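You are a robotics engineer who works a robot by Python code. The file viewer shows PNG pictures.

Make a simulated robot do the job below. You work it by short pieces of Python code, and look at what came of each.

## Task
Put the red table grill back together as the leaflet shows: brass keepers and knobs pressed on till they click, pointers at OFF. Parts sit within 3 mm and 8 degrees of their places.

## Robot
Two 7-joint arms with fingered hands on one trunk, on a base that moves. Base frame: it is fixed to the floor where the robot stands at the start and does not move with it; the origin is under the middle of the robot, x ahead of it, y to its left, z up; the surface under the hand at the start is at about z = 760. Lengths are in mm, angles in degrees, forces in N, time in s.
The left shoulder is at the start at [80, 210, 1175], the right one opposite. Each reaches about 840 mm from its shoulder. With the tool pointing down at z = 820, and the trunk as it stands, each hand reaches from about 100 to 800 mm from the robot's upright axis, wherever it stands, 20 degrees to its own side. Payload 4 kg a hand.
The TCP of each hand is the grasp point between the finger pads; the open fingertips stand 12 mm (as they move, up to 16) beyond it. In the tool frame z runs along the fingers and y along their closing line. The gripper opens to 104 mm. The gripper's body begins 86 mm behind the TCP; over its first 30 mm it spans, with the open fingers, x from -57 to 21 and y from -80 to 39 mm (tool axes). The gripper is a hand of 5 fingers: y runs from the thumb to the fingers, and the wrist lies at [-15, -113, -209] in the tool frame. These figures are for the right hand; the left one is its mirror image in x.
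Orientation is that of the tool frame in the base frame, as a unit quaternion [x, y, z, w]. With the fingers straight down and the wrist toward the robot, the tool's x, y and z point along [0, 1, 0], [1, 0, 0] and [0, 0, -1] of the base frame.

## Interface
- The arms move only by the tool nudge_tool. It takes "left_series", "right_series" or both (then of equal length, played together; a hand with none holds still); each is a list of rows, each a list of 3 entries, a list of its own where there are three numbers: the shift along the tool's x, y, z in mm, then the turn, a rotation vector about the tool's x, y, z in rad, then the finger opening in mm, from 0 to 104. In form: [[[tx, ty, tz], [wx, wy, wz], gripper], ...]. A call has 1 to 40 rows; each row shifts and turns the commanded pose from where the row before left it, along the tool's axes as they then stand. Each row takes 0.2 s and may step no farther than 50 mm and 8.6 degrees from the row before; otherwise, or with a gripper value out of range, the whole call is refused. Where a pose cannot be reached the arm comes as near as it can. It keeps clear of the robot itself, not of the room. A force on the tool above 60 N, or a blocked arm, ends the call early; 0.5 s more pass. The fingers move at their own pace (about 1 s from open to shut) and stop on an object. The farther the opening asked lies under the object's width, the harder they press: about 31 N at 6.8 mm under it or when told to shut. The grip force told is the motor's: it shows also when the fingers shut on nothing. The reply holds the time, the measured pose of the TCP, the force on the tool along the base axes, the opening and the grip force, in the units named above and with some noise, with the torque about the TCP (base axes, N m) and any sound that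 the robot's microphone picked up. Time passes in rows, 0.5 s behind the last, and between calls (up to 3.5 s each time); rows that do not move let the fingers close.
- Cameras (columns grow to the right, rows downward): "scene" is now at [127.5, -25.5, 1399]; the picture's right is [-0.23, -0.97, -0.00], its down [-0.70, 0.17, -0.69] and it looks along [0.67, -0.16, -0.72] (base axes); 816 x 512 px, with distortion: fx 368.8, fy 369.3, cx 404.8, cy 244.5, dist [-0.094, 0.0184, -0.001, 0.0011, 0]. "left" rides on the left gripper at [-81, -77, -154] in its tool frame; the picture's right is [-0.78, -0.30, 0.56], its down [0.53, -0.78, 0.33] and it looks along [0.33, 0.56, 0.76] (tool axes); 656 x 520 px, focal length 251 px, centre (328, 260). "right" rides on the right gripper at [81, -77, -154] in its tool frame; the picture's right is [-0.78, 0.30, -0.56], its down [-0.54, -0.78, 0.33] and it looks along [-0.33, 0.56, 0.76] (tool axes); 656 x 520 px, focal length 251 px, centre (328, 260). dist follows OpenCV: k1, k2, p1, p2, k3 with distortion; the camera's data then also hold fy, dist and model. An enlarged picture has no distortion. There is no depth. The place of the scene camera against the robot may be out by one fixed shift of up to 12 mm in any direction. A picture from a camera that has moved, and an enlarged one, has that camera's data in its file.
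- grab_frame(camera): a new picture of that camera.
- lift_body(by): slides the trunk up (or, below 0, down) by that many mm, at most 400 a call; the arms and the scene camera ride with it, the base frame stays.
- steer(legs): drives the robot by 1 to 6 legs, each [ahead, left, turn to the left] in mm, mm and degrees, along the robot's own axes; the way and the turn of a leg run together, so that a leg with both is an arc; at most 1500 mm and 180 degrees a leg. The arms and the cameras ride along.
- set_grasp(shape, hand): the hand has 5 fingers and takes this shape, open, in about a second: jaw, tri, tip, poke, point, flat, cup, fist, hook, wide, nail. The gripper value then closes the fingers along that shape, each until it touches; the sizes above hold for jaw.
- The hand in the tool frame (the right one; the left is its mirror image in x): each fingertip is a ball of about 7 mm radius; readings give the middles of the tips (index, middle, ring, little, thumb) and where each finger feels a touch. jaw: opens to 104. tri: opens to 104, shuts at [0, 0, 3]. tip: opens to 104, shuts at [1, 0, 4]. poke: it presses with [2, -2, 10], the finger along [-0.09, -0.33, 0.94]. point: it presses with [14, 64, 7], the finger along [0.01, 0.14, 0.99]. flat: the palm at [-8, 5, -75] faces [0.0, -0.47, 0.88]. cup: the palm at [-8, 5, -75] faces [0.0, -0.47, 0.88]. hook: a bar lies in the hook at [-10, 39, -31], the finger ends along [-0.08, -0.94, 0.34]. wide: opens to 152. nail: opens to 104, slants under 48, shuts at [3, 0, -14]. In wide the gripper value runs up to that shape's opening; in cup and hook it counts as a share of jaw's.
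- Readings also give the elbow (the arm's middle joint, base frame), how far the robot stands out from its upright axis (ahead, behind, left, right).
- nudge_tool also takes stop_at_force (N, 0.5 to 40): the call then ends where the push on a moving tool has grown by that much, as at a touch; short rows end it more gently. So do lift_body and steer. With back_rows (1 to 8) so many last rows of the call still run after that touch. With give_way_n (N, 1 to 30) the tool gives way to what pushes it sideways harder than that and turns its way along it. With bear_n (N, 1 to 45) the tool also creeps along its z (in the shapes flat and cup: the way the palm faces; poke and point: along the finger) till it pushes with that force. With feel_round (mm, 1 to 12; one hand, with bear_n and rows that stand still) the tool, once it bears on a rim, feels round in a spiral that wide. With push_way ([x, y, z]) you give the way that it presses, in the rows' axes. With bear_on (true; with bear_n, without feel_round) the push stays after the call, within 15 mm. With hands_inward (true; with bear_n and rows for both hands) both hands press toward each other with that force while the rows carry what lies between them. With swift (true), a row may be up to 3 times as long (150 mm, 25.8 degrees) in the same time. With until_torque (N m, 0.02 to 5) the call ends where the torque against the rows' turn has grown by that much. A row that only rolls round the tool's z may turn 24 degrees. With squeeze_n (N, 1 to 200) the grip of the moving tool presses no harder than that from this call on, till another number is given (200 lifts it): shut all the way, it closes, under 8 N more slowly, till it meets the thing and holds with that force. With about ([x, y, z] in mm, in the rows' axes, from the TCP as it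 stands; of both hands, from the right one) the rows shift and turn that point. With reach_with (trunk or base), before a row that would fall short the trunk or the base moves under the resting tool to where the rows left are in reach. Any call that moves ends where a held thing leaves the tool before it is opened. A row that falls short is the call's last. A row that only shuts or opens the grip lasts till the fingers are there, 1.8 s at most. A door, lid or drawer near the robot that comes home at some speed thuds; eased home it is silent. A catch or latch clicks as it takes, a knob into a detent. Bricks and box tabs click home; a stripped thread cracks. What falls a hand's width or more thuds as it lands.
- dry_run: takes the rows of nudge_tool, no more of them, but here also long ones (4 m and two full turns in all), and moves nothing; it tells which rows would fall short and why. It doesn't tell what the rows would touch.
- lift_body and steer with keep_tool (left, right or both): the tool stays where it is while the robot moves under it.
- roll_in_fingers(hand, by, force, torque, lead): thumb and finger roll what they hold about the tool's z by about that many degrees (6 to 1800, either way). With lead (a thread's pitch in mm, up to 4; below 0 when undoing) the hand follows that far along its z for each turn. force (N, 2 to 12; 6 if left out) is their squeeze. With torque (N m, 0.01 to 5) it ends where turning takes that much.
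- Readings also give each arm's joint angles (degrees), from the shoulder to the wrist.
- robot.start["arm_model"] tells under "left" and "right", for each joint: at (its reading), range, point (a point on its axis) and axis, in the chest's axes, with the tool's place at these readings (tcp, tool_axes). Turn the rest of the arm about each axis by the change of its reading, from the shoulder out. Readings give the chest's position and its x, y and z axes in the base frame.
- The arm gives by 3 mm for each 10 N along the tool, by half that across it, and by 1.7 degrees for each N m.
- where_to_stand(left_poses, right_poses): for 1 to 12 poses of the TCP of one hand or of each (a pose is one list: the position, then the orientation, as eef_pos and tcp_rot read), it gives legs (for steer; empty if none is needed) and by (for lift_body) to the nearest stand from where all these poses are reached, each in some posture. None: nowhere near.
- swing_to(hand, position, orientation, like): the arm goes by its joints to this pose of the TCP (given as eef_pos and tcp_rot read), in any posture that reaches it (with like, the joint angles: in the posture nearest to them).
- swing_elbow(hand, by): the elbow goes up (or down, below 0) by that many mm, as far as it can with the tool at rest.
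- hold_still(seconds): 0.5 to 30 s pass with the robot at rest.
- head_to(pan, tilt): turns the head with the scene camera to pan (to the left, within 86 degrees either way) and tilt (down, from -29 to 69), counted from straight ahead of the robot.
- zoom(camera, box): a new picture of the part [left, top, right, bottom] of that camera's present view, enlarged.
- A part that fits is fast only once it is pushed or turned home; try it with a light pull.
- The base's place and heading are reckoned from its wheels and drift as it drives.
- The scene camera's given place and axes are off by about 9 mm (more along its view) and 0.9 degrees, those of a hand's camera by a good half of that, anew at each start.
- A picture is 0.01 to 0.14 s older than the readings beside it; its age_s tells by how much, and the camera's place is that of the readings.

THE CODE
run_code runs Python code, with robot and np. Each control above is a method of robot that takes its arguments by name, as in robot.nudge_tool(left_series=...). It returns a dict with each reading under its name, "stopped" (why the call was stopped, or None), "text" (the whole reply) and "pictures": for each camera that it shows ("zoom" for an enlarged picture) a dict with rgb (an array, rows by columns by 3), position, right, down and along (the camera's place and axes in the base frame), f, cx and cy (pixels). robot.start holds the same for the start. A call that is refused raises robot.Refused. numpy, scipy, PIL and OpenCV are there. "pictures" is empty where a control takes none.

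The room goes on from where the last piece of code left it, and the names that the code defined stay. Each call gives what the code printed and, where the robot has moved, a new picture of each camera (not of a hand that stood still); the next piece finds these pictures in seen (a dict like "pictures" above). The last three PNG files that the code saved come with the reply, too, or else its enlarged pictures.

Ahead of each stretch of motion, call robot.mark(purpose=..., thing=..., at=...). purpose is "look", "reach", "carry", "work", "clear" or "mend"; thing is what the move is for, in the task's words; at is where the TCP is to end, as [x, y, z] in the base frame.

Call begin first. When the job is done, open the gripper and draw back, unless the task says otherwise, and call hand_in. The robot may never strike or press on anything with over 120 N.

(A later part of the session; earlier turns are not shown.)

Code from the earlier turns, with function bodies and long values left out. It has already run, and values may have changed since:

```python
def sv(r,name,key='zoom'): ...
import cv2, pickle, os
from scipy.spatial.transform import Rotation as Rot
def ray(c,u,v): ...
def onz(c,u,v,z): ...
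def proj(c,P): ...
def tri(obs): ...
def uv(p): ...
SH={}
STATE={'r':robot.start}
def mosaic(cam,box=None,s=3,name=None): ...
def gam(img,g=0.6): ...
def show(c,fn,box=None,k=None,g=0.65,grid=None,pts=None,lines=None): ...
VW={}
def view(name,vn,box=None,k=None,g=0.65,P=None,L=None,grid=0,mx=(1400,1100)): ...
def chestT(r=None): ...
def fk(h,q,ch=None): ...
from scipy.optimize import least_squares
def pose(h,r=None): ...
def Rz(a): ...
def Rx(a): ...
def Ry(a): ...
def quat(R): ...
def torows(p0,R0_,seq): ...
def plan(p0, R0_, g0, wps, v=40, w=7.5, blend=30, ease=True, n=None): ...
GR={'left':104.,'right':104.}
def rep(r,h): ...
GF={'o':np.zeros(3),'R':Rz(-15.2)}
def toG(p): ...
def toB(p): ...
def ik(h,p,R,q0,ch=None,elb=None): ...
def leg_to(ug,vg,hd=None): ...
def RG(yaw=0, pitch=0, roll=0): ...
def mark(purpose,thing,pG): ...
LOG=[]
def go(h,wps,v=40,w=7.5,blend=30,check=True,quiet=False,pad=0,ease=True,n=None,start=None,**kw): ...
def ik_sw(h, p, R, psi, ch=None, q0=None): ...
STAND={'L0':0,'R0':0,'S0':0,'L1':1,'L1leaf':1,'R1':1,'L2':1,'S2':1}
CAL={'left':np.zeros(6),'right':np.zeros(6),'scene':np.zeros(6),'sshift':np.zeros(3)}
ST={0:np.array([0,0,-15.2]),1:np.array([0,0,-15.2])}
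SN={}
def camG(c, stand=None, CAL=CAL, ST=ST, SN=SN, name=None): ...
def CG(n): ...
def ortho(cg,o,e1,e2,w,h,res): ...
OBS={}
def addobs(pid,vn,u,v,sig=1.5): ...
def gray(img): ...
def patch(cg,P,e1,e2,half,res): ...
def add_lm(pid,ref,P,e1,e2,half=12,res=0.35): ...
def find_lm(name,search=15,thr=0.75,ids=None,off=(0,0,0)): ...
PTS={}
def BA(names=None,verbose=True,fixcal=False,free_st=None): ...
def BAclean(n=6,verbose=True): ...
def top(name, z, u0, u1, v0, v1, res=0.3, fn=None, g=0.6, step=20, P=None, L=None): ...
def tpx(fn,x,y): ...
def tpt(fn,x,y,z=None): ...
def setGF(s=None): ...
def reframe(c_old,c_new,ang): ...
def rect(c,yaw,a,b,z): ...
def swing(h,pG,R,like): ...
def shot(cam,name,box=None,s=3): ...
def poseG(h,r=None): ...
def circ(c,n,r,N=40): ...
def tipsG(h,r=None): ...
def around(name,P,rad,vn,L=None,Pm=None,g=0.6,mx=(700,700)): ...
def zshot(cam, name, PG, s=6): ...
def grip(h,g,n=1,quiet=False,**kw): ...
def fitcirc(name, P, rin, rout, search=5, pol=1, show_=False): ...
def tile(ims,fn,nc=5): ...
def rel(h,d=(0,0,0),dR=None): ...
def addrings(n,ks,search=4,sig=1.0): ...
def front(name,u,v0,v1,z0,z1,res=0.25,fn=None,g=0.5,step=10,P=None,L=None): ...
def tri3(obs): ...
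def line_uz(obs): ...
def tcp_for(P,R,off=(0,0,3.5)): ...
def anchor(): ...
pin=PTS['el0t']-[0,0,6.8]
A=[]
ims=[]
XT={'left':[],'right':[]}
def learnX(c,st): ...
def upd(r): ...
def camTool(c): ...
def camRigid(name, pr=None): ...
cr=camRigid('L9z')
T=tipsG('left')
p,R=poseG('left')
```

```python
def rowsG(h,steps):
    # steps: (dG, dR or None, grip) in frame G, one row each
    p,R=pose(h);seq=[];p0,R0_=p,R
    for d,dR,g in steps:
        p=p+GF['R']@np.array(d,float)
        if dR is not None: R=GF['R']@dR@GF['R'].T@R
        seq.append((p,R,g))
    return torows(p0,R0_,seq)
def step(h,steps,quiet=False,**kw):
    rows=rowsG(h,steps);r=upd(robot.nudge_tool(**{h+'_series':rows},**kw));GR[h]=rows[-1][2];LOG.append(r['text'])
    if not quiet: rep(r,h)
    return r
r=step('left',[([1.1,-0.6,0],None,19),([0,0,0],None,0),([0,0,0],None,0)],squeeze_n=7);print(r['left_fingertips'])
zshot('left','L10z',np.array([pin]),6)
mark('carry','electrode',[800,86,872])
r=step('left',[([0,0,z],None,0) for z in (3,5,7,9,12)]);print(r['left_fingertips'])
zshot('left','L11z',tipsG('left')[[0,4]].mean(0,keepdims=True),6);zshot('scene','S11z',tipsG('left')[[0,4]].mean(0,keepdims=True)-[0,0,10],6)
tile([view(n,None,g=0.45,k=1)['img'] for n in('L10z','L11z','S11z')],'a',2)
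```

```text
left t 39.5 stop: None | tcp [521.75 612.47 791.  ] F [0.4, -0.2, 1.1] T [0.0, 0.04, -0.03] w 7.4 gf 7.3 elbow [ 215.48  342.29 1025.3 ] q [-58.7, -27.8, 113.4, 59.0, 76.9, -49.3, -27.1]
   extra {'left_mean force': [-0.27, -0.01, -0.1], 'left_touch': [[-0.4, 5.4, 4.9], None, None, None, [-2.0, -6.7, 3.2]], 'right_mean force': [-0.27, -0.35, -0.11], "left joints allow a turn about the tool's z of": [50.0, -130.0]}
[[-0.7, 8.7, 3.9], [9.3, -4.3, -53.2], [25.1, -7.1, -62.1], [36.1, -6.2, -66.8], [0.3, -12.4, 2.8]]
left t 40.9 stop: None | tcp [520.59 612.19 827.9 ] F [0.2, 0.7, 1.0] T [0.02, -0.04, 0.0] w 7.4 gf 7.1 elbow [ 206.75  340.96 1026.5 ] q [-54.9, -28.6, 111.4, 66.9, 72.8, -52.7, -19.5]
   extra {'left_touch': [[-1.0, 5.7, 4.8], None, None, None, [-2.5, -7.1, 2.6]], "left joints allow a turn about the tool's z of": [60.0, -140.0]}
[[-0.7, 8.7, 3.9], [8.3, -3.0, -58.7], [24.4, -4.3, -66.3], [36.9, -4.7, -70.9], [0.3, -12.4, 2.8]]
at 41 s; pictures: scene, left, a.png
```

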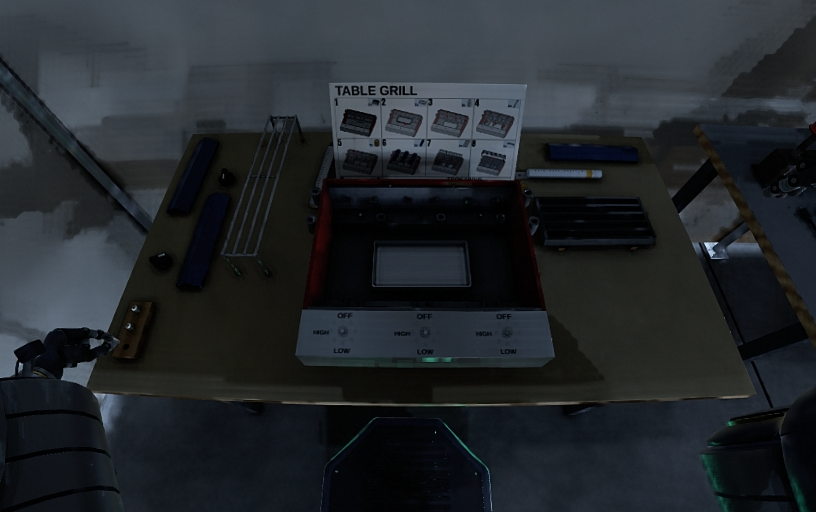

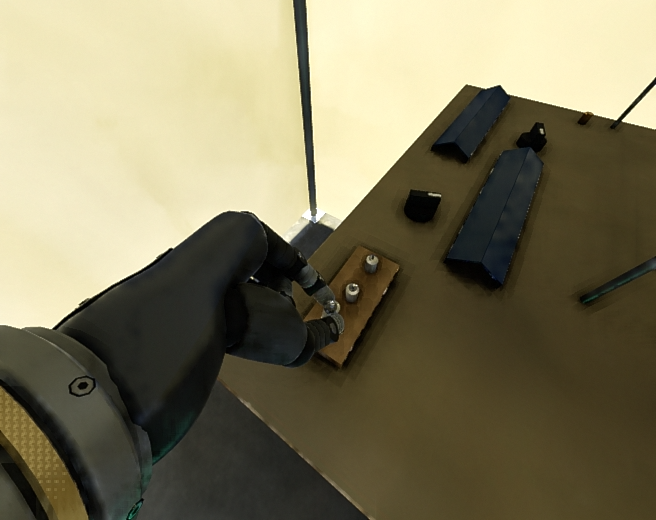

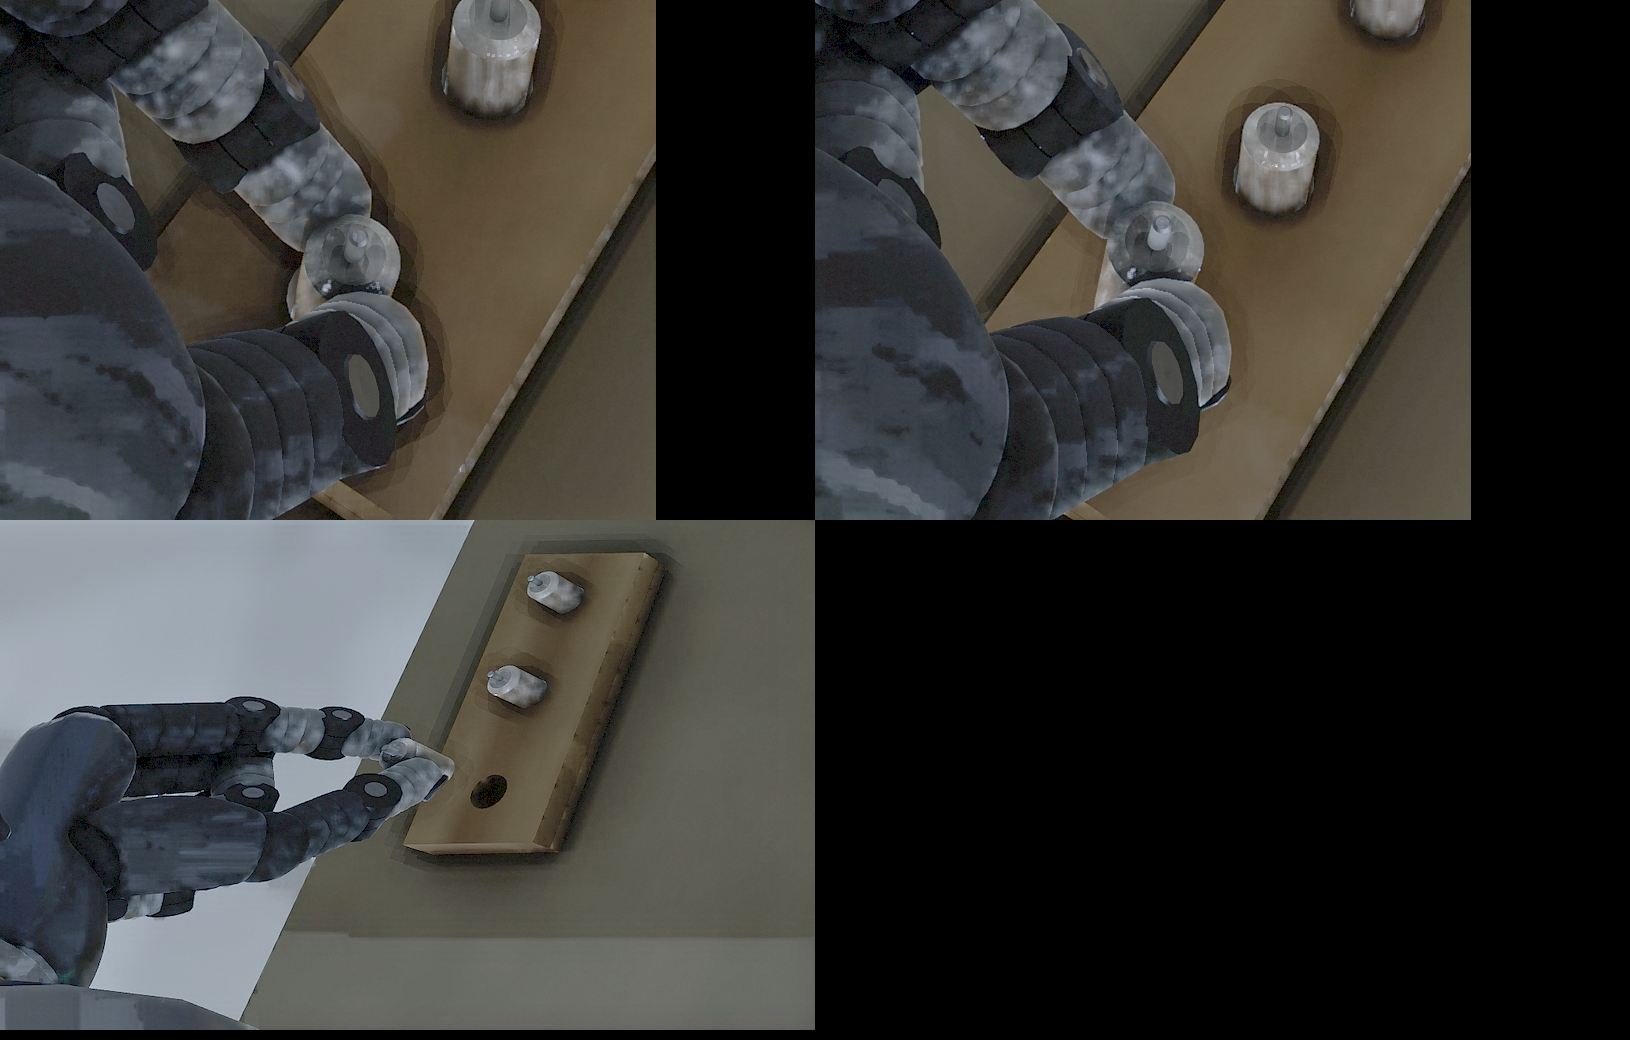

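```python
def cyl(c0,c1,r,eye):
    c0=np.array(c0,float);c1=np.array(c1,float);a=c1-c0;a/=np.linalg.norm(a);e=np.array(eye)-c0;e-=a*(a@e);D=np.linalg.norm(e);e/=D;s=np.cross(a,e);k=r/D;L=[circ(c0,a,r),circ(c1,a,r)]
    for sg in(1,-1):
        o=r*(k*e+sg*np.sqrt(1-k*k)*s);L.append(np.array([c0+o,c1+o]))
    return L
def elec(top_,ax,eye,Lb=30):
    ax=np.array(ax,float);ax/=np.linalg.norm(ax);t=np.array(top_,float)
    return cyl(t-2*ax,t-(Lb-2)*ax,6,eye)+[circ(t,ax,4),circ(t+5.4*ax,ax,1),circ(t-Lb*ax,ax,4)]
def around2(cg,P,rad,vn=None,L=None,Pm=None,g=0.45,mx=(750,750)):
    q=proj(cg,P)[0];h=cg['f']*rad/((np.array(P)-cg['position'])@cg['along'])
    return view(cg,vn,[q[0]-h,q[1]-h,q[0]+h,q[1]+h],g=g,L=L,P=Pm,mx=mx)
cr=camRigid('L11z');cs=CG('S11z');m=tipsG('left')[[0,4]].mean(0)
a_=around2(cr,m,22);b_=around2(cs,m-[0,0,8],28);VW['e0']=a_;VW['e1']=b_;tile([a_['img'],b_['img']],'a',2)
```

```text
at 41 s; pictures: a.png
```

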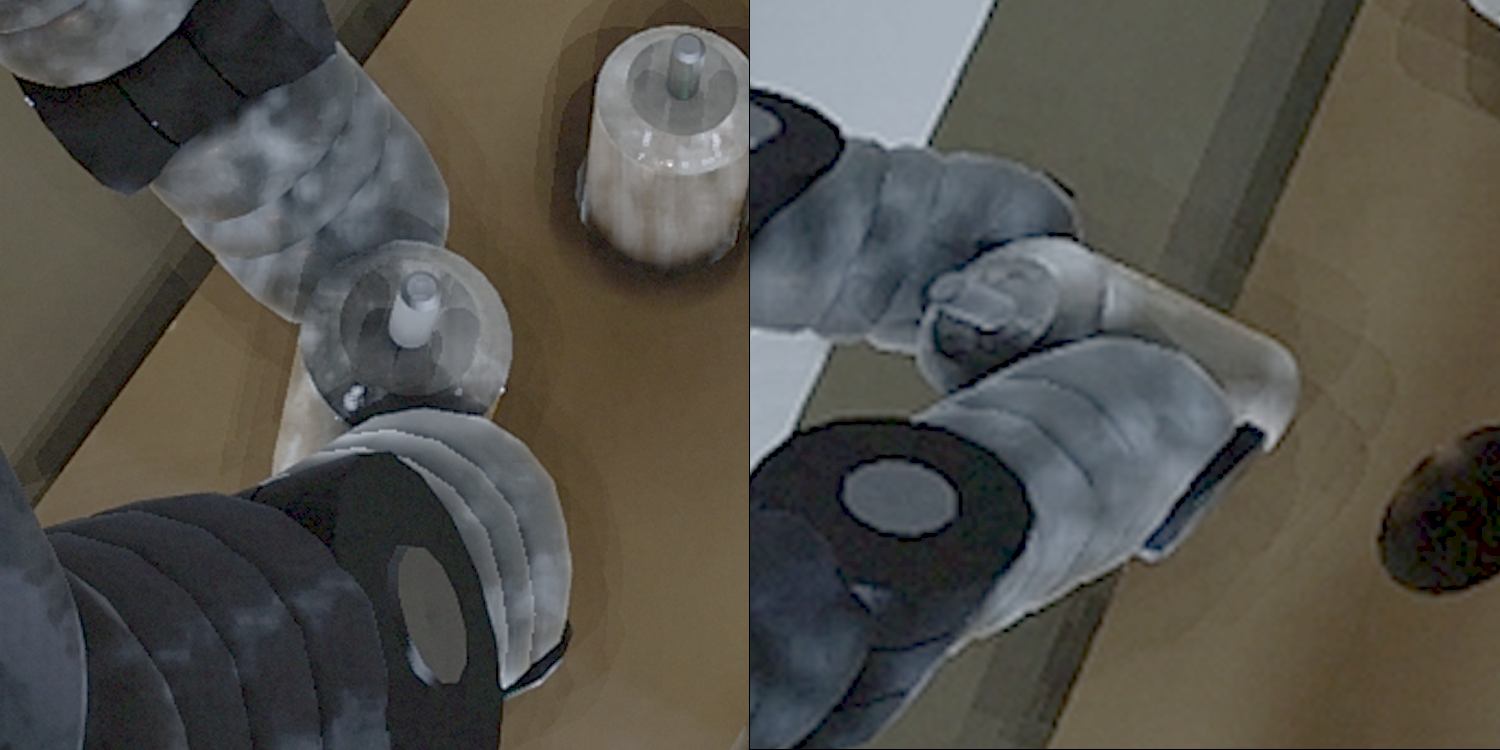

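```python
def d2poly(q,pl):
    a=pl[:-1];b=pl[1:];d=b-a;t=np.clip(((q-a)*d).sum(1)/np.maximum((d*d).sum(1),1e-9),0,1);return np.linalg.norm(a+t[:,None]*d-q,axis=1).min()
def dline(q,l):
    d=l[1]-l[0];d=d/np.linalg.norm(d);return (q[0]-l[0][0])*d[1]-(q[1]-l[0][1])*d[0]
def axv(a,b): 
    v=np.array([np.tan(np.radians(a)),np.tan(np.radians(b)),1.]);return v/np.linalg.norm(v)
def sil(c,c0,c1,r,q):
    L=cyl(c0,c1,r,c['position']);ds=[dline(np.array(q,float),proj(c,l)) for l in L[2:]];return ds[int(np.argmin(np.abs(ds)))]
def fit_el(x0,hand,scene=None,Lb=None,ztop=None):
    def f(x):
        t=x[:3];ax=axv(*x[3:5]);e=[]
        for c,o,sh,w in ((hand[0],hand[1],np.zeros(3),1/2.),)+(((scene[0],scene[1],x[6:9],1/3.),) if scene else ()):
            tt=t+sh
            if 'pin' in o: e+=list((proj(c,tt+5.4*ax)[0]-o['pin'])*w)
            if 'top' in o: e+=list((proj(c,tt)[0]-o['top'])*w)
            for q in o.get('sil',[]): e.append(sil(c,tt,tt-25*ax,6,q)*w)
            for q in o.get('bot',[]): e.append(d2poly(np.array(q,float),proj(c,circ(tt-(x[5]-1.5)*ax,ax,6)))*w)
        e+=list(x[6:9]/0.6);e.append((x[5]-(Lb or 30))/(0.2 if Lb else 10));e.append((x[2]-(ztop or x0[2]))/(0.3 if ztop else 5));return e
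    s=least_squares(f,[*x0,0,0,Lb or 30,0,0,0]);print('fit',s.x.round(2),'res',np.abs(s.fun).max().round(2));return s.x
x=fit_el(m+[0,0,7],(VW['e0'],dict(pin=(420,290),top=(410,326),sil=[(296,350),(274,470)])),(VW['e1'],dict(pin=(197,290),top=(247,305),sil=[(360,262),(520,340)],bot=[(548,385),(528,440)])))
ax=axv(*x[3:5]);p,R=poseG('left');print('top in tool',(x[:3]-p)@R,'bottom',x[:3]-x[5]*ax,'tcp',p)
tile([around2(cr,m,22,L=elec(x[:3],ax,cr['position'],x[5]))['img'],around2(cs,m-[0,0,8],28,L=elec(x[:3]+x[6:9],ax,cs['position'],x[5]))['img']],'a',2)
```

```text
fit [521.63 607.44 833.67   0.72  -5.76  27.4   -0.4   -0.05  -0.17] res 1.5
top in tool [-6.36 -3.12 -2.57] bottom [521.29 610.19 806.41] tcp [520.59 612.19 827.9 ]
at 41 s; pictures: a.png
```

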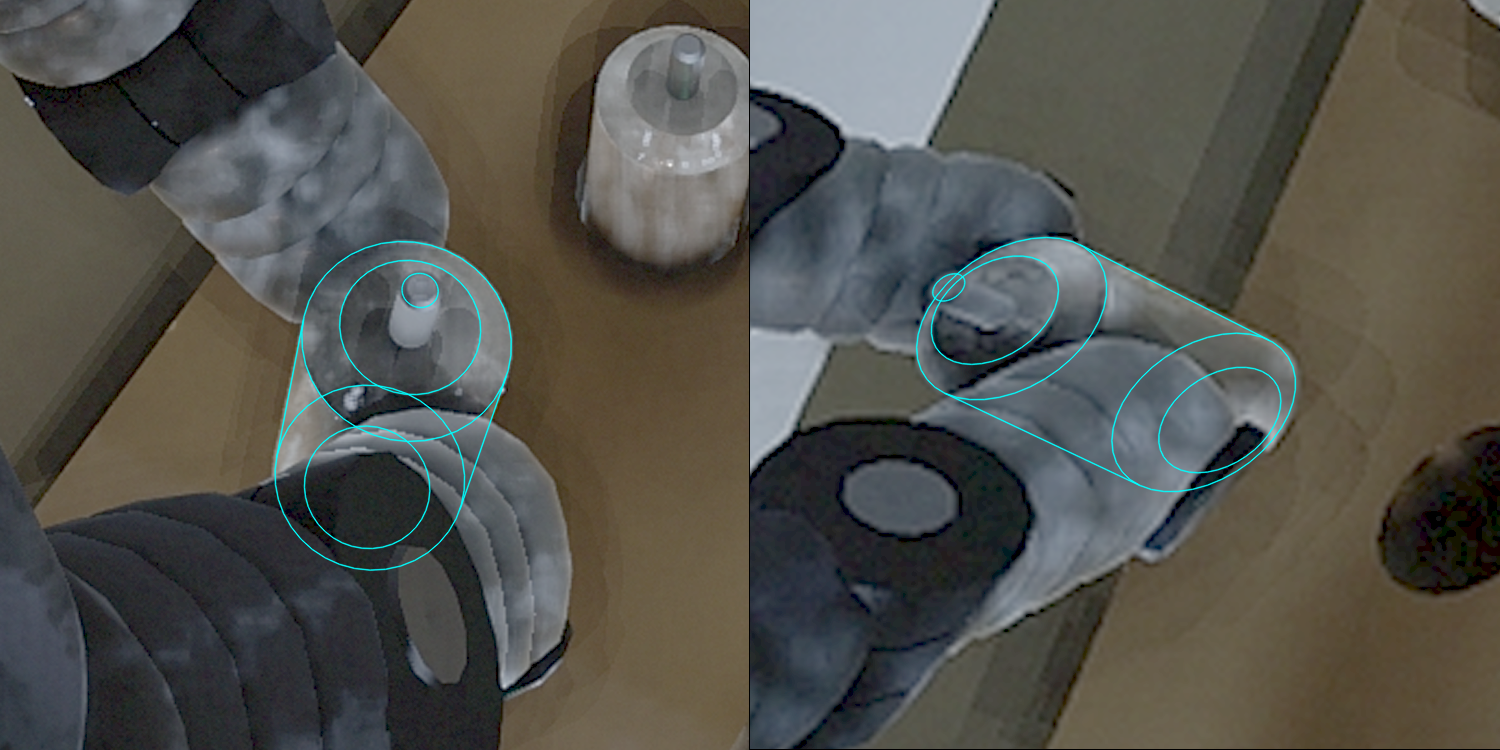

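```python
def chain(pts):
    o=[]
    for a,b in zip(pts[:-1],pts[1:]):
        a=np.array(a,float);b=np.array(b,float);n=max(2,int(np.linalg.norm(a[:3]-b[:3])/5))
        o+=[a+(b-a)*t for t in np.linspace(0,1,n)]
    return o
def handS(h,w=12,shape='tip'):
    # spheres (x,y,z,r) for the left hand; mirrored for the right
    y=w/2+7;k=(y-13)/46
    def fing(x0,x1,dz=0,dy=0): return chain([(x0,y,3.5+dz,7.3),(x0+(x1-x0)*.2,y+7.5-3*k+dy,-12+dz,8.3),(x0+(x1-x0)*.5,29+33*k+dy,-35-5*k+dz,9.3),(x1,30+dy,-78+dz*.5,11)])
    S=chain([(0,-y,3,8),(0,-y-11+8*k,-19,9.8),(0,-38-14*k,-50,13),(0,-36-6*k,-75,17),(2,-30,-105,20)])
    if shape=='tip':
        S+=fing(-0.5,-7)
        for x,dz,dy in((11,0,0),(28,-4,-2),(45,-12,-6)): S+=chain([(x,30+dy,-78+dz*.5,11),(x,28+dy,-32+dz,9.3),(x-1,3+dy,-33+dz,8.3),(x-3,-4,-52+dz,7.3)])
    else:
        S+=fing(-6,-7)+fing(11,11)+fing(27.5,28,-4)+fing(43,46,-20,-3)
    for x in(-5,16,40): S+=chain([(x,24,-85,17),(x,-30,-112,19)])
    S+=chain([(15,-45,-122,32),(15,-75,-160,38),(15,-113,-209,52)])+chain([(-81,-77,-154,20),(-93,-97,-181,22),(-20,-90,-175,12)])
    S=np.array(S)
    if h=='right': S[:,0]*=-1
    return S
BOX={'back':([828,-203,760],[842,203,917]),'back2':([834,-203,760],[842,203,929]),'wallR':([553,-202.5,760],[842,-195,929]),'wallL':([553,195,760],[842,202.5,929]),
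 'ledge':([788,-195,760],[829,195,844]),'fledge':([560,-195,760],[610,195,844]),'front':([478,-203,760],[567,203,930]),'tray':([643,-100,760],[753,100,837]),'table':([425,-680,720],[1173,680,760])}
for c_ in(130,0,-130):
    for s_ in(1,-1):
        BOX['brk%d_%d'%(c_,s_)]=([818,min(c_+20*s_,c_+35*s_),878],[829,max(c_+20*s_,c_+35*s_),888])
    BOX['ring%d'%c_]=([791,c_-53,844],[809,c_-34,854]);BOX['peg%d'%c_]=([800.5,c_-2.5,844],[805.5,c_+2.5,857]);BOX['stem%d'%c_]=([513,c_-3,930],[519,c_+3,940])
def clear(h,pG,R,w=12,shape='tip',boxes=None,n=3,skip=()):
    S=handS(h,w,shape);P=np.array(pG)+S[:,:3]@(GF['R'].T@R).T;out=[]
    for k,(a,b) in (boxes or BOX).items():
        if any(k.startswith(s) for s in skip): continue
        q=np.maximum(np.array(a)-P,P-np.array(b));d=np.linalg.norm(np.maximum(q,0),axis=1)+np.minimum(q.max(1),0)-S[:,3];i=d.argmin();out.append((round(float(d[i]),1),k,S[i,:3].round().tolist()))
    return sorted(out)[:n]
def upright(Rnom,axT):
    a=GF['R'].T@Rnom@axT;v=np.cross(a,[0,0,1.]);s=np.linalg.norm(v)
    return GF['R']@Rot.from_rotvec(v/max(s,1e-9)*np.arcsin(s)).as_matrix()@GF['R'].T@Rnom
axT=ax@R;botT=(x[:3]-27.7*ax-p)@R
for k,yaws in(('ringL',(52,62,72)),('ringM',(52,62)),('ringR',(30,40,48,56))):
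    for yw in yaws:
        Rr=upright(RG(yw,0,-35),axT);pt=tcp_for([*PTS[k][:2],844],Rr,botT)
        print(k,yw,clear('left',pt,Rr,12),'| open',clear('left',pt,Rr,18,n=2),'| high',clear('left',pt+[0,0,14],Rr,12,n=1))
```

```text
ringL 52 [(1.3, 'ring130', [-0.0, 13.0, 4.0]), (3.0, 'brk130_-1', [-2.0, 20.0, -12.0]), (10.8, 'ledge', [-0.0, 13.0, 4.0])] | open [(1.9, 'brk130_-1', [-2.0, 23.0, -12.0]), (2.3, 'ring130', [-0.0, 16.0, 4.0])] | high [(1.9, 'brk130_-1', [-0.0, 13.0, 4.0])]
ringL 62 [(1.8, 'ring130', [-0.0, 13.0, 4.0]), (7.3, 'brk130_-1', [-2.0, 20.0, -12.0]), (10.8, 'ledge', [-0.0, 13.0, 4.0])] | open [(2.6, 'ring130', [0.0, -16.0, 3.0]), (6.6, 'brk130_-1', [-2.0, 23.0, -12.0])] | high [(4.2, 'brk130_-1', [-0.0, 13.0, 4.0])]
ringL 72 [(2.1, 'ring130', [0.0, -13.0, 3.0]), (10.8, 'ledge', [-0.0, 13.0, 4.0]), (11.6, 'brk130_-1', [-1.0, 17.0, -4.0])] | open [(2.8, 'ring130', [0.0, -16.0, 3.0]), (10.6, 'ledge', [-0.0, 16.0, 4.0])] | high [(6.7, 'brk130_-1', [-0.0, 13.0, 4.0])]
ringM 52 [(1.3, 'ring0', [-0.0, 13.0, 4.0]), (2.9, 'brk0_-1', [-2.0, 20.0, -12.0]), (10.8, 'ledge', [-0.0, 13.0, 4.0])] | open [(1.8, 'brk0_-1', [-2.0, 23.0, -12.0]), (2.4, 'ring0', [-0.0, 16.0, 4.0])] | high [(1.8, 'brk0_-1', [-0.0, 13.0, 4.0])]
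ringM 62 [(1.9, 'ring0', [-0.0, 13.0, 4.0]), (7.2, 'brk0_-1', [-2.0, 20.0, -12.0]), (10.8, 'ledge', [-0.0, 13.0, 4.0])] | open [(2.5, 'ring0', [0.0, -16.0, 3.0]), (6.5, 'brk0_-1', [-2.0, 23.0, -12.0])] | high [(4.0, 'brk0_-1', [-0.0, 13.0, 4.0])]
ringR 30 [(-6.0, 'brk-130_-1', [-2.0, 23.0, -20.0]), (0.7, 'back', [-4.0, 29.0, -35.0]), (1.7, 'ring-130', [-0.0, 13.0, 4.0])] | open [(-5.1, 'brk-130_-1', [-2.0, 26.0, -20.0]), (-1.0, 'back', [-4.0, 31.0, -35.0])] | high [(-6.1, 'brk-130_-1', [-2.0, 20.0, -12.0])]
ringR 40 [(-1.3, 'brk-130_-1', [-2.0, 20.0, -12.0]), (1.2, 'ring-130', [-0.0, 13.0, 4.0]), (7.3, 'back', [-4.0, 29.0, -35.0])] | open [(-2.8, 'brk-130_-1', [-2.0, 23.0, -12.0]), (2.3, 'ring-130', [-0.0, 16.0, 4.0])] | high [(-2.4, 'brk-130_-1', [-2.0, 20.0, -12.0])]
ringR 48 [(1.2, 'ring-130', [-0.0, 13.0, 4.0]), (1.6, 'brk-130_-1', [-2.0, 20.0, -12.0]), (6.9, 'wallR', [0.0, -13.0, 3.0])] | open [(0.4, 'brk-130_-1', [-2.0, 23.0, -12.0]), (2.3, 'ring-130', [-0.0, 16.0, 4.0])] | high [(0.9, 'brk-130_-1', [-2.0, 20.0, -12.0])]
ringR 56 [(1.5, 'wallR', [0.0, -38.0, -50.0]), (1.7, 'ring-130', [-0.0, 13.0, 4.0]), (5.0, 'brk-130_-1', [-2.0, 20.0, -12.0])] | open [(0.8, 'wallR', [0.0, -39.0, -50.0]), (2.4, 'ring-130', [0.0, -16.0, 3.0])] | high [(1.5, 'wallR', [0.0, -38.0, -50.0])]
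at 41 s; pictures: none, as the robot has not moved
```

```python
Rr=upright(RG(70,0,-35),axT)
stopP=tcp_for([783,88,868],Rr,botT)
r=go('left',[([540,560,930],RG(55,0,-36),0),([640,300,1010],Rr,0),([745,100,1000],Rr,0),(stopP,Rr,0)],v=42,blend=55)
print(r['left_touch'])
m=tipsG('left')[[0,4]].mean(0)
zshot('left','L12z',np.array([m,PTS['ringL']]),6)
cr=camRigid('L12z');p,R=poseG('left')
topT=(x[:3]-poseG('left',SH['L11z']['state'])[0])@poseG('left',SH['L11z']['state'])[1]
view(cr,'e0',g=0.42,k=1.8,L=elec(p+R@topT,R@axT,cr['position'],27.7)+[circ(PTS['ringL'],[0,0,1],10.1),circ(PTS['ringL'],[0,0,1],7)]);
```

```text
left t 46.4 stop: None | tcp [778.12  90.99 888.  ] F [0.1, -0.4, 0.1] T [0.0, 0.05, -0.02] w 6.1 gf 7.0 elbow [356.31 205.31 999.9 ] q [-29.3, 16.1, -2.7, 79.2, -42.5, -71.4, 122.5]
   extra {'left_touch': [[-2.4, 5.1, 4.9], None, None, None, [-2.1, -7.5, 4.5]], "left joints allow a turn about the tool's z of": [70.0, -190.0]}
[[-2.4, 5.1, 4.9], None, None, None, [-2.1, -7.5, 4.5]]
at 46 s; pictures: scene, left, e0.png
```

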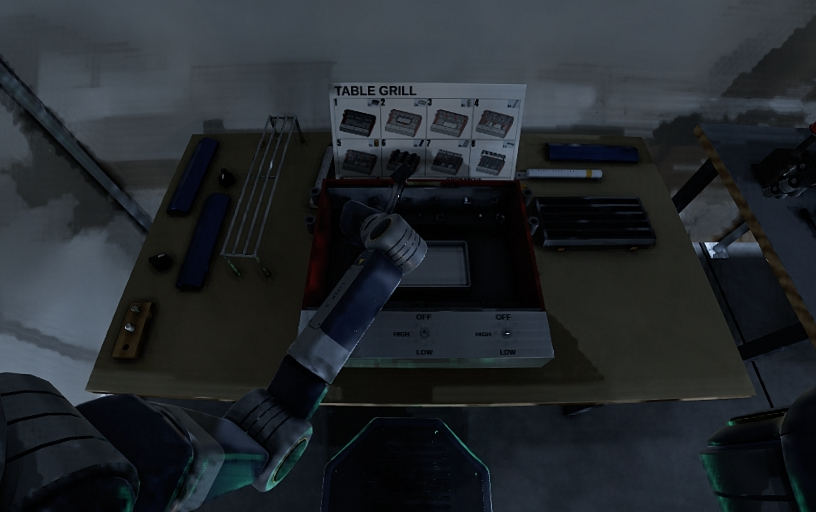

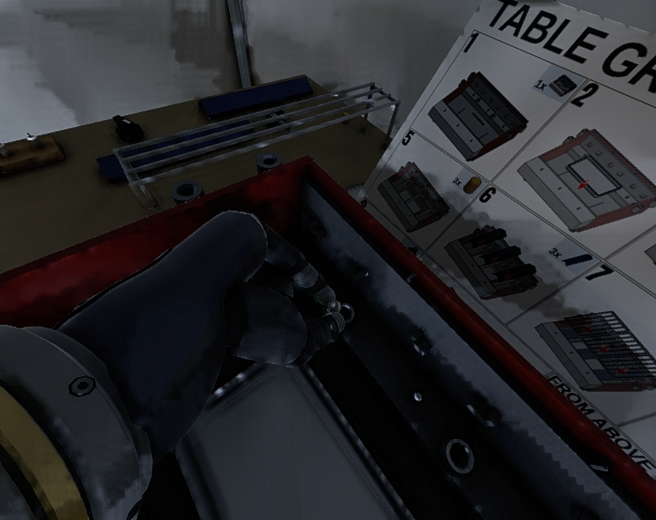

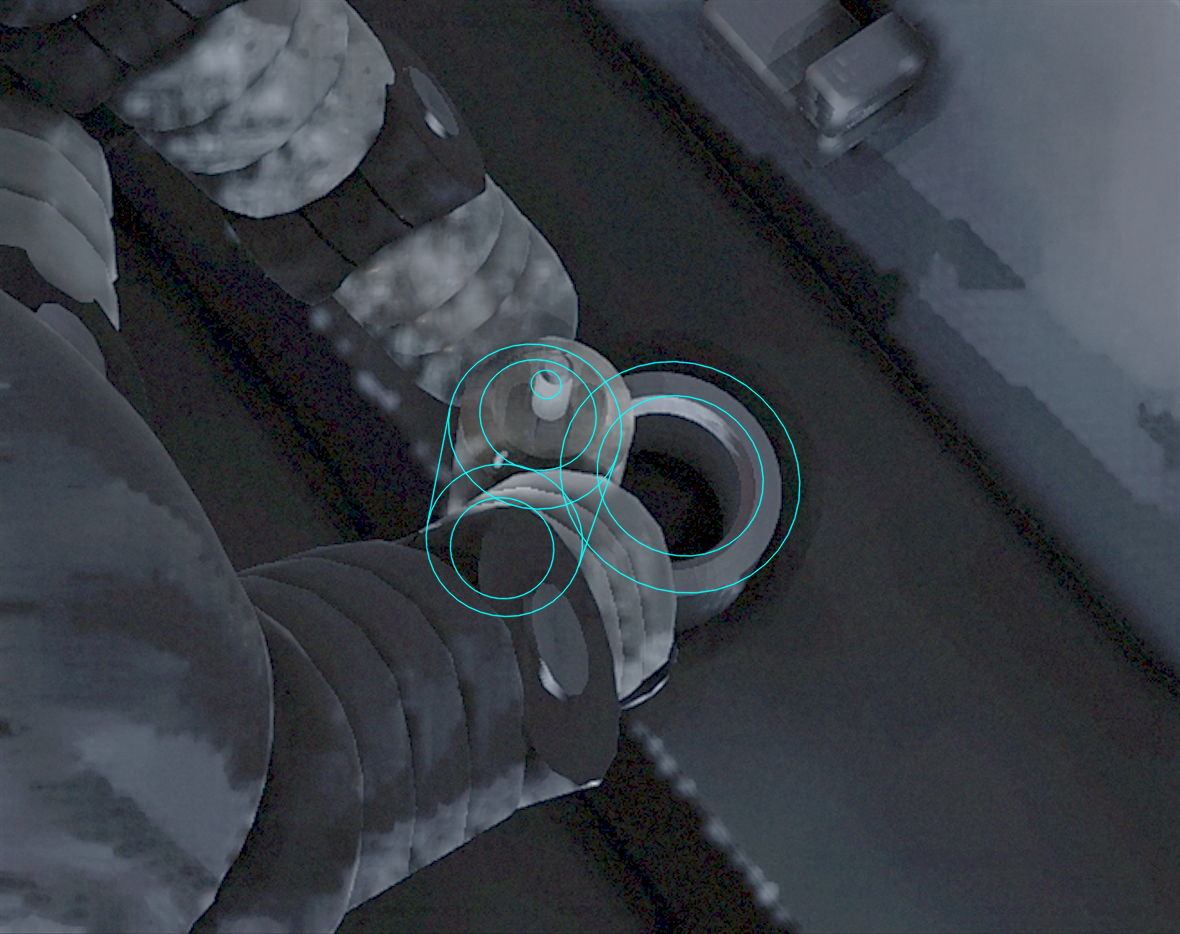

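```python
shot('left','L12',[380,60,656,500],3)
print(find_lm('L12',search=6));ims=addrings('L12',['ringM','pegM'])
q,P,s,im=fitcirc('L12z',PTS['ringL'],7,10.1,search=4);ims.append(im);addobs('ringL','L12',*proj({**SH['L12']},[onz(SH['L12z'],*q,854)])[0],sig=0.8);print(P)
for n in ('L12',):
    for k in('sockLb','sockLf'): pass
tile(ims,'a')
import inspect
BA_src=None
def locate(name,fixed=None):
    # camera pose in G from known points, with the read pose as a prior
    c0=camRigid(name) if SH[name]['cam']!='scene' else CG(name);R0_=np.array([c0['right'],c0['down'],c0['along']]).T
    ob=[(PTS[k],*d[name]) for k,d in OBS.items() if name in d and k in PTS];P=np.array([o[0] for o in ob]);xy=np.array([o[1:3] for o in ob]);sg=np.array([o[3] for o in ob])
    def f(x):
        X=(P-c0['position']-x[:3])@(R0_@Rot.from_rotvec(np.radians(x[3:])).as_matrix());sd=np.hypot(sg*0.4,0.25/X[:,2])
        return np.concatenate([((X[:,:2]/X[:,2:]-xy)/sd[:,None]).ravel(),x[:3]/1.0,x[3:]/0.2])
    s=least_squares(f,np.zeros(6),loss='soft_l1');Rn=R0_@Rot.from_rotvec(np.radians(s.x[3:])).as_matrix()
    print('locate',name,len(ob),'pts, shift',s.x.round(2),'med res',np.median(np.abs(s.fun)).round(2),'max',np.abs(s.fun).max().round(1))
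    c0.update(position=c0['position']+s.x[:3],right=Rn[:,0],down=Rn[:,1],along=Rn[:,2]);return c0
def withpose(name,cg):
    d=dict(SH[name] if name in SH else VW[name]);d.update({k:cg[k] for k in('position','right','down','along')});return d
c12=locate('L12');cz=withpose('L12z',c12)
view(cz,'e0',[200,130,480,360],g=0.42,L=[circ(PTS['ringL'],[0,0,1],10.1)]);
```

```text
20
L12 ringM [-0.7  0.9  0. ] 69; L12 pegM [-0.6  0.7  0. ] 46; 
[799.02  86.39 854.14]
locate L12 23 pts, shift [ 1.22 -0.79  0.2   0.17 -0.03  0.05] med res 0.27 max 11.8
at 46 s; pictures: a.png, e0.png
```

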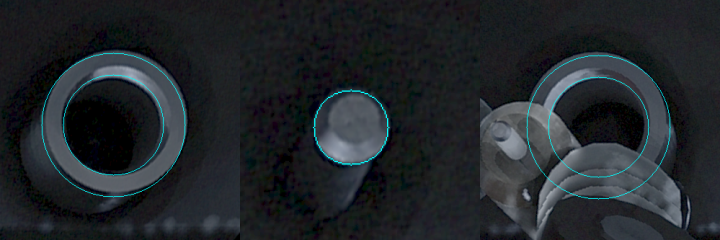

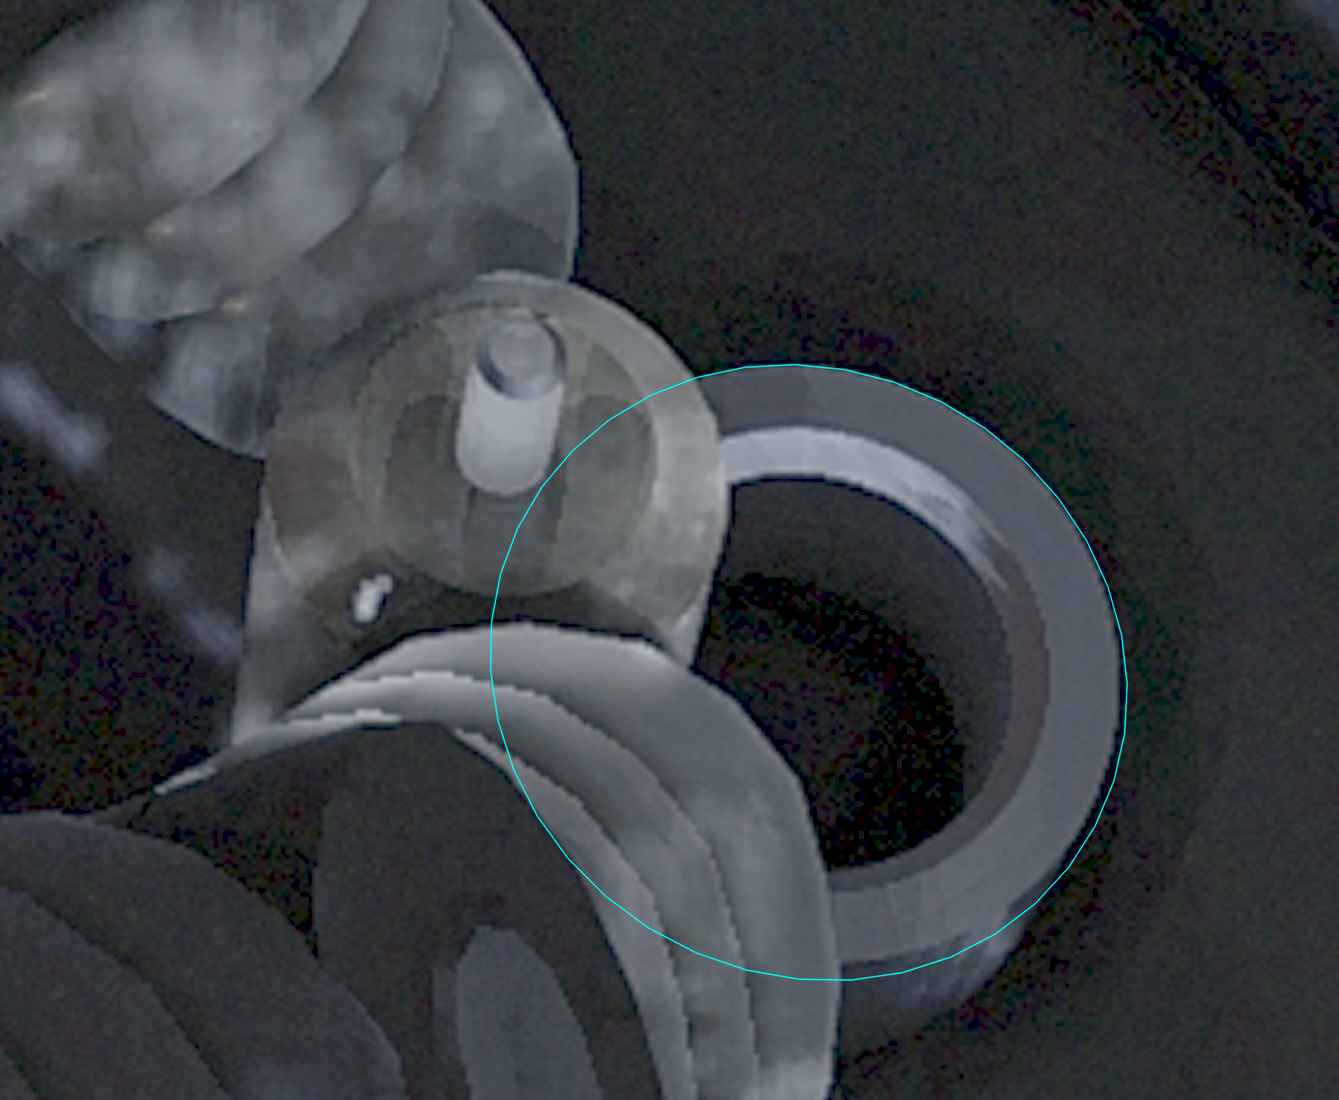

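```python
def toolFromCam(cg):
    t=camTool(cg);Rc=np.array([cg['right'],cg['down'],cg['along']]).T;Rt=np.array([t['right'],t['down'],t['along']]).T;R=Rc@Rt.T;return cg['position']-R@t['position'],R
pt,Rt=toolFromCam(c12);print(pt,poseG('left')[0])
t0=pt+Rt@topT
x=fit_el(t0,(VW['e0'],dict(pin=(521,352),top=(505,450),sil=[(255,560),(232,735),(718,540),(692,660)])),Lb=27.7,ztop=t0[2])
ax=axv(*x[3:5]);bot=x[:3]-27.7*ax;print('bottom',bot,'axis',ax)
def align(ax):
    v=np.cross(ax,[0,0,1.]);s=np.linalg.norm(v);return Rot.from_rotvec(v/max(s,1e-9)*np.arcsin(s)).as_matrix()
def objmove(h,pt,obj,target,dR):
    # measured TCP pose that carries the object point to target, turning by dR (frame G)
    p,R=poseG(h);new=np.array(target)+dR@(pt-obj);return p+(new-pt),GF['R']@dR@R
dR=align(ax)
pA,RA=objmove('left',pt,bot,[800,86.2,859],dR)
r=go('left',[(pA,RA,0),(pA-[0,0,18],RA,0)],v=3.5,w=2,blend=2,ease=False,stop_at_force=3)
print('bottom z now',poseG('left')[0][2]-pA[2]+859,r['left_touch'])
zshot('left','L13z',np.array([PTS['ringL']+[0,0,15]]),6);view('L13z','e1',g=0.42,k=1.6);
```

```text
[779.56  90.73 888.41] [778.12  90.99 888.  ]
fit [782.86  87.23 894.56   1.69   4.4   27.7    0.     0.     0.  ] res 1.46
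bottom [782.04  85.11 866.95] axis [0.03 0.08 1.  ]
left t 49.0 stop: None | tcp [796.58  90.51 863.1 ] F [0.6, 0.1, 2.3] T [-0.01, -0.02, -0.01] w 6.5 gf 6.5 elbow [ 365.7   195.27 1006.4 ] q [-31.6, 18.8, -0.5, 69.5, -49.1, -67.3, 127.0]
   extra {'left_touch': [[-1.4, 4.7, 4.8], None, None, None, [-2.1, -7.6, 3.9]], "left joints allow a turn about the tool's z of": [70.0, -190.0]}
bottom z now 841.7636931272654 [[-1.4, 4.7, 4.8], None, None, None, [-2.1, -7.6, 3.9]]
at 49 s; pictures: scene, left, e1.png
```

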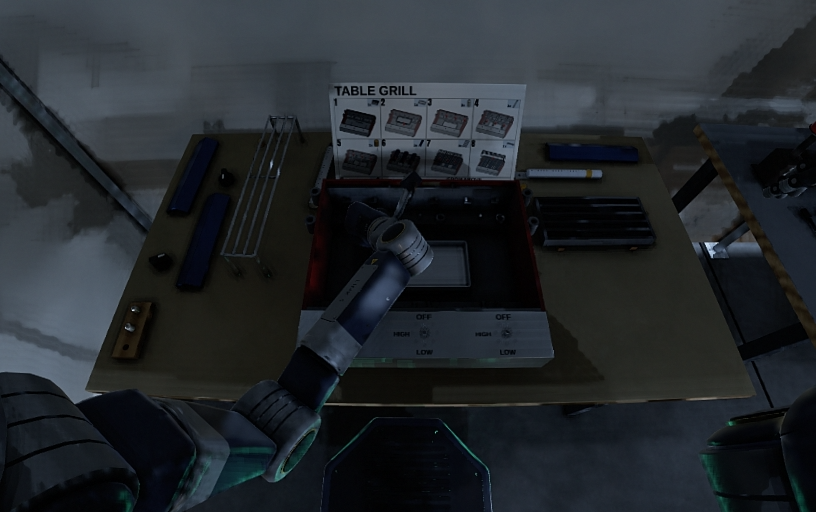

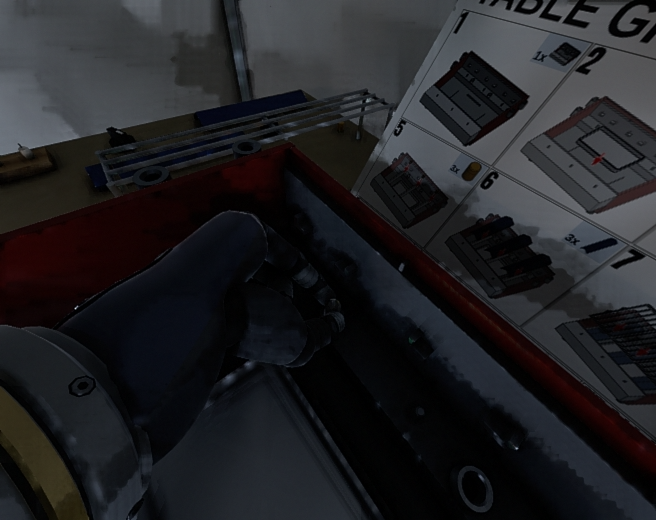

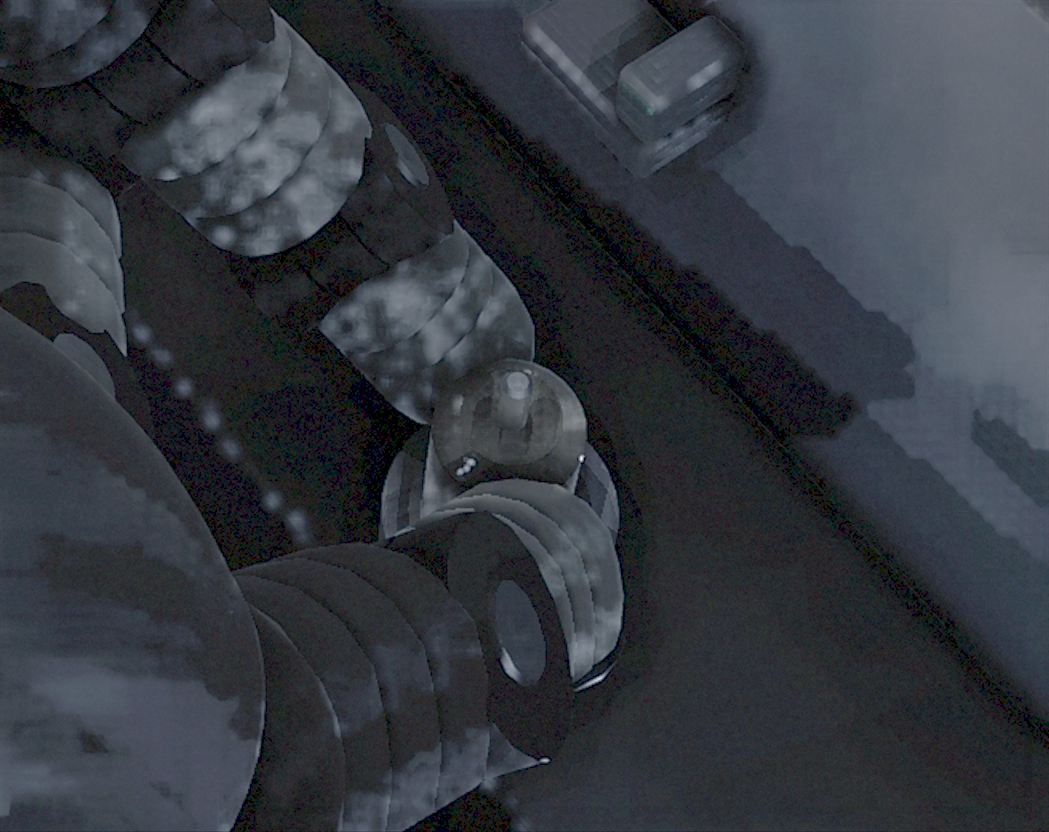

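```python
mark('clear','electrode',[760,100,960])
r=grip('left',19,quiet=True)
p,R=pose('left');pg=toG(p)
r=go('left',[(pg+[-8,1,25],R,22),([745,100,985],R,24)],v=35,blend=20)
zshot('left','L14z',np.array([PTS['ringL']+[0,0,15]]),6);zshot('scene','S14z',np.array([PTS['ringL']+[0,0,15]]),6)
tile([around2(c_,PTS['ringL']+[0,0,8],30,L=elec([800,86.2,872],[0,0,1],c_['position'],28))['img'] for c_ in(camRigid('L14z'),CG('S14z'))],'a',2)
```

```text
left t 52.1 stop: None | tcp [744.29 100.33 984.9 ] F [0.5, -0.2, -0.1] T [-0.02, 0.0, -0.04] w 24.4 gf 0.1 elbow [ 353.15  202.26 1000.  ] q [-34.2, 15.7, -1.4, 97.5, -45.7, -86.9, 110.6]
   extra {"left joints allow a turn about the tool's z of": [70.0, -210.0]}
at 52 s; pictures: scene, left, a.png
```

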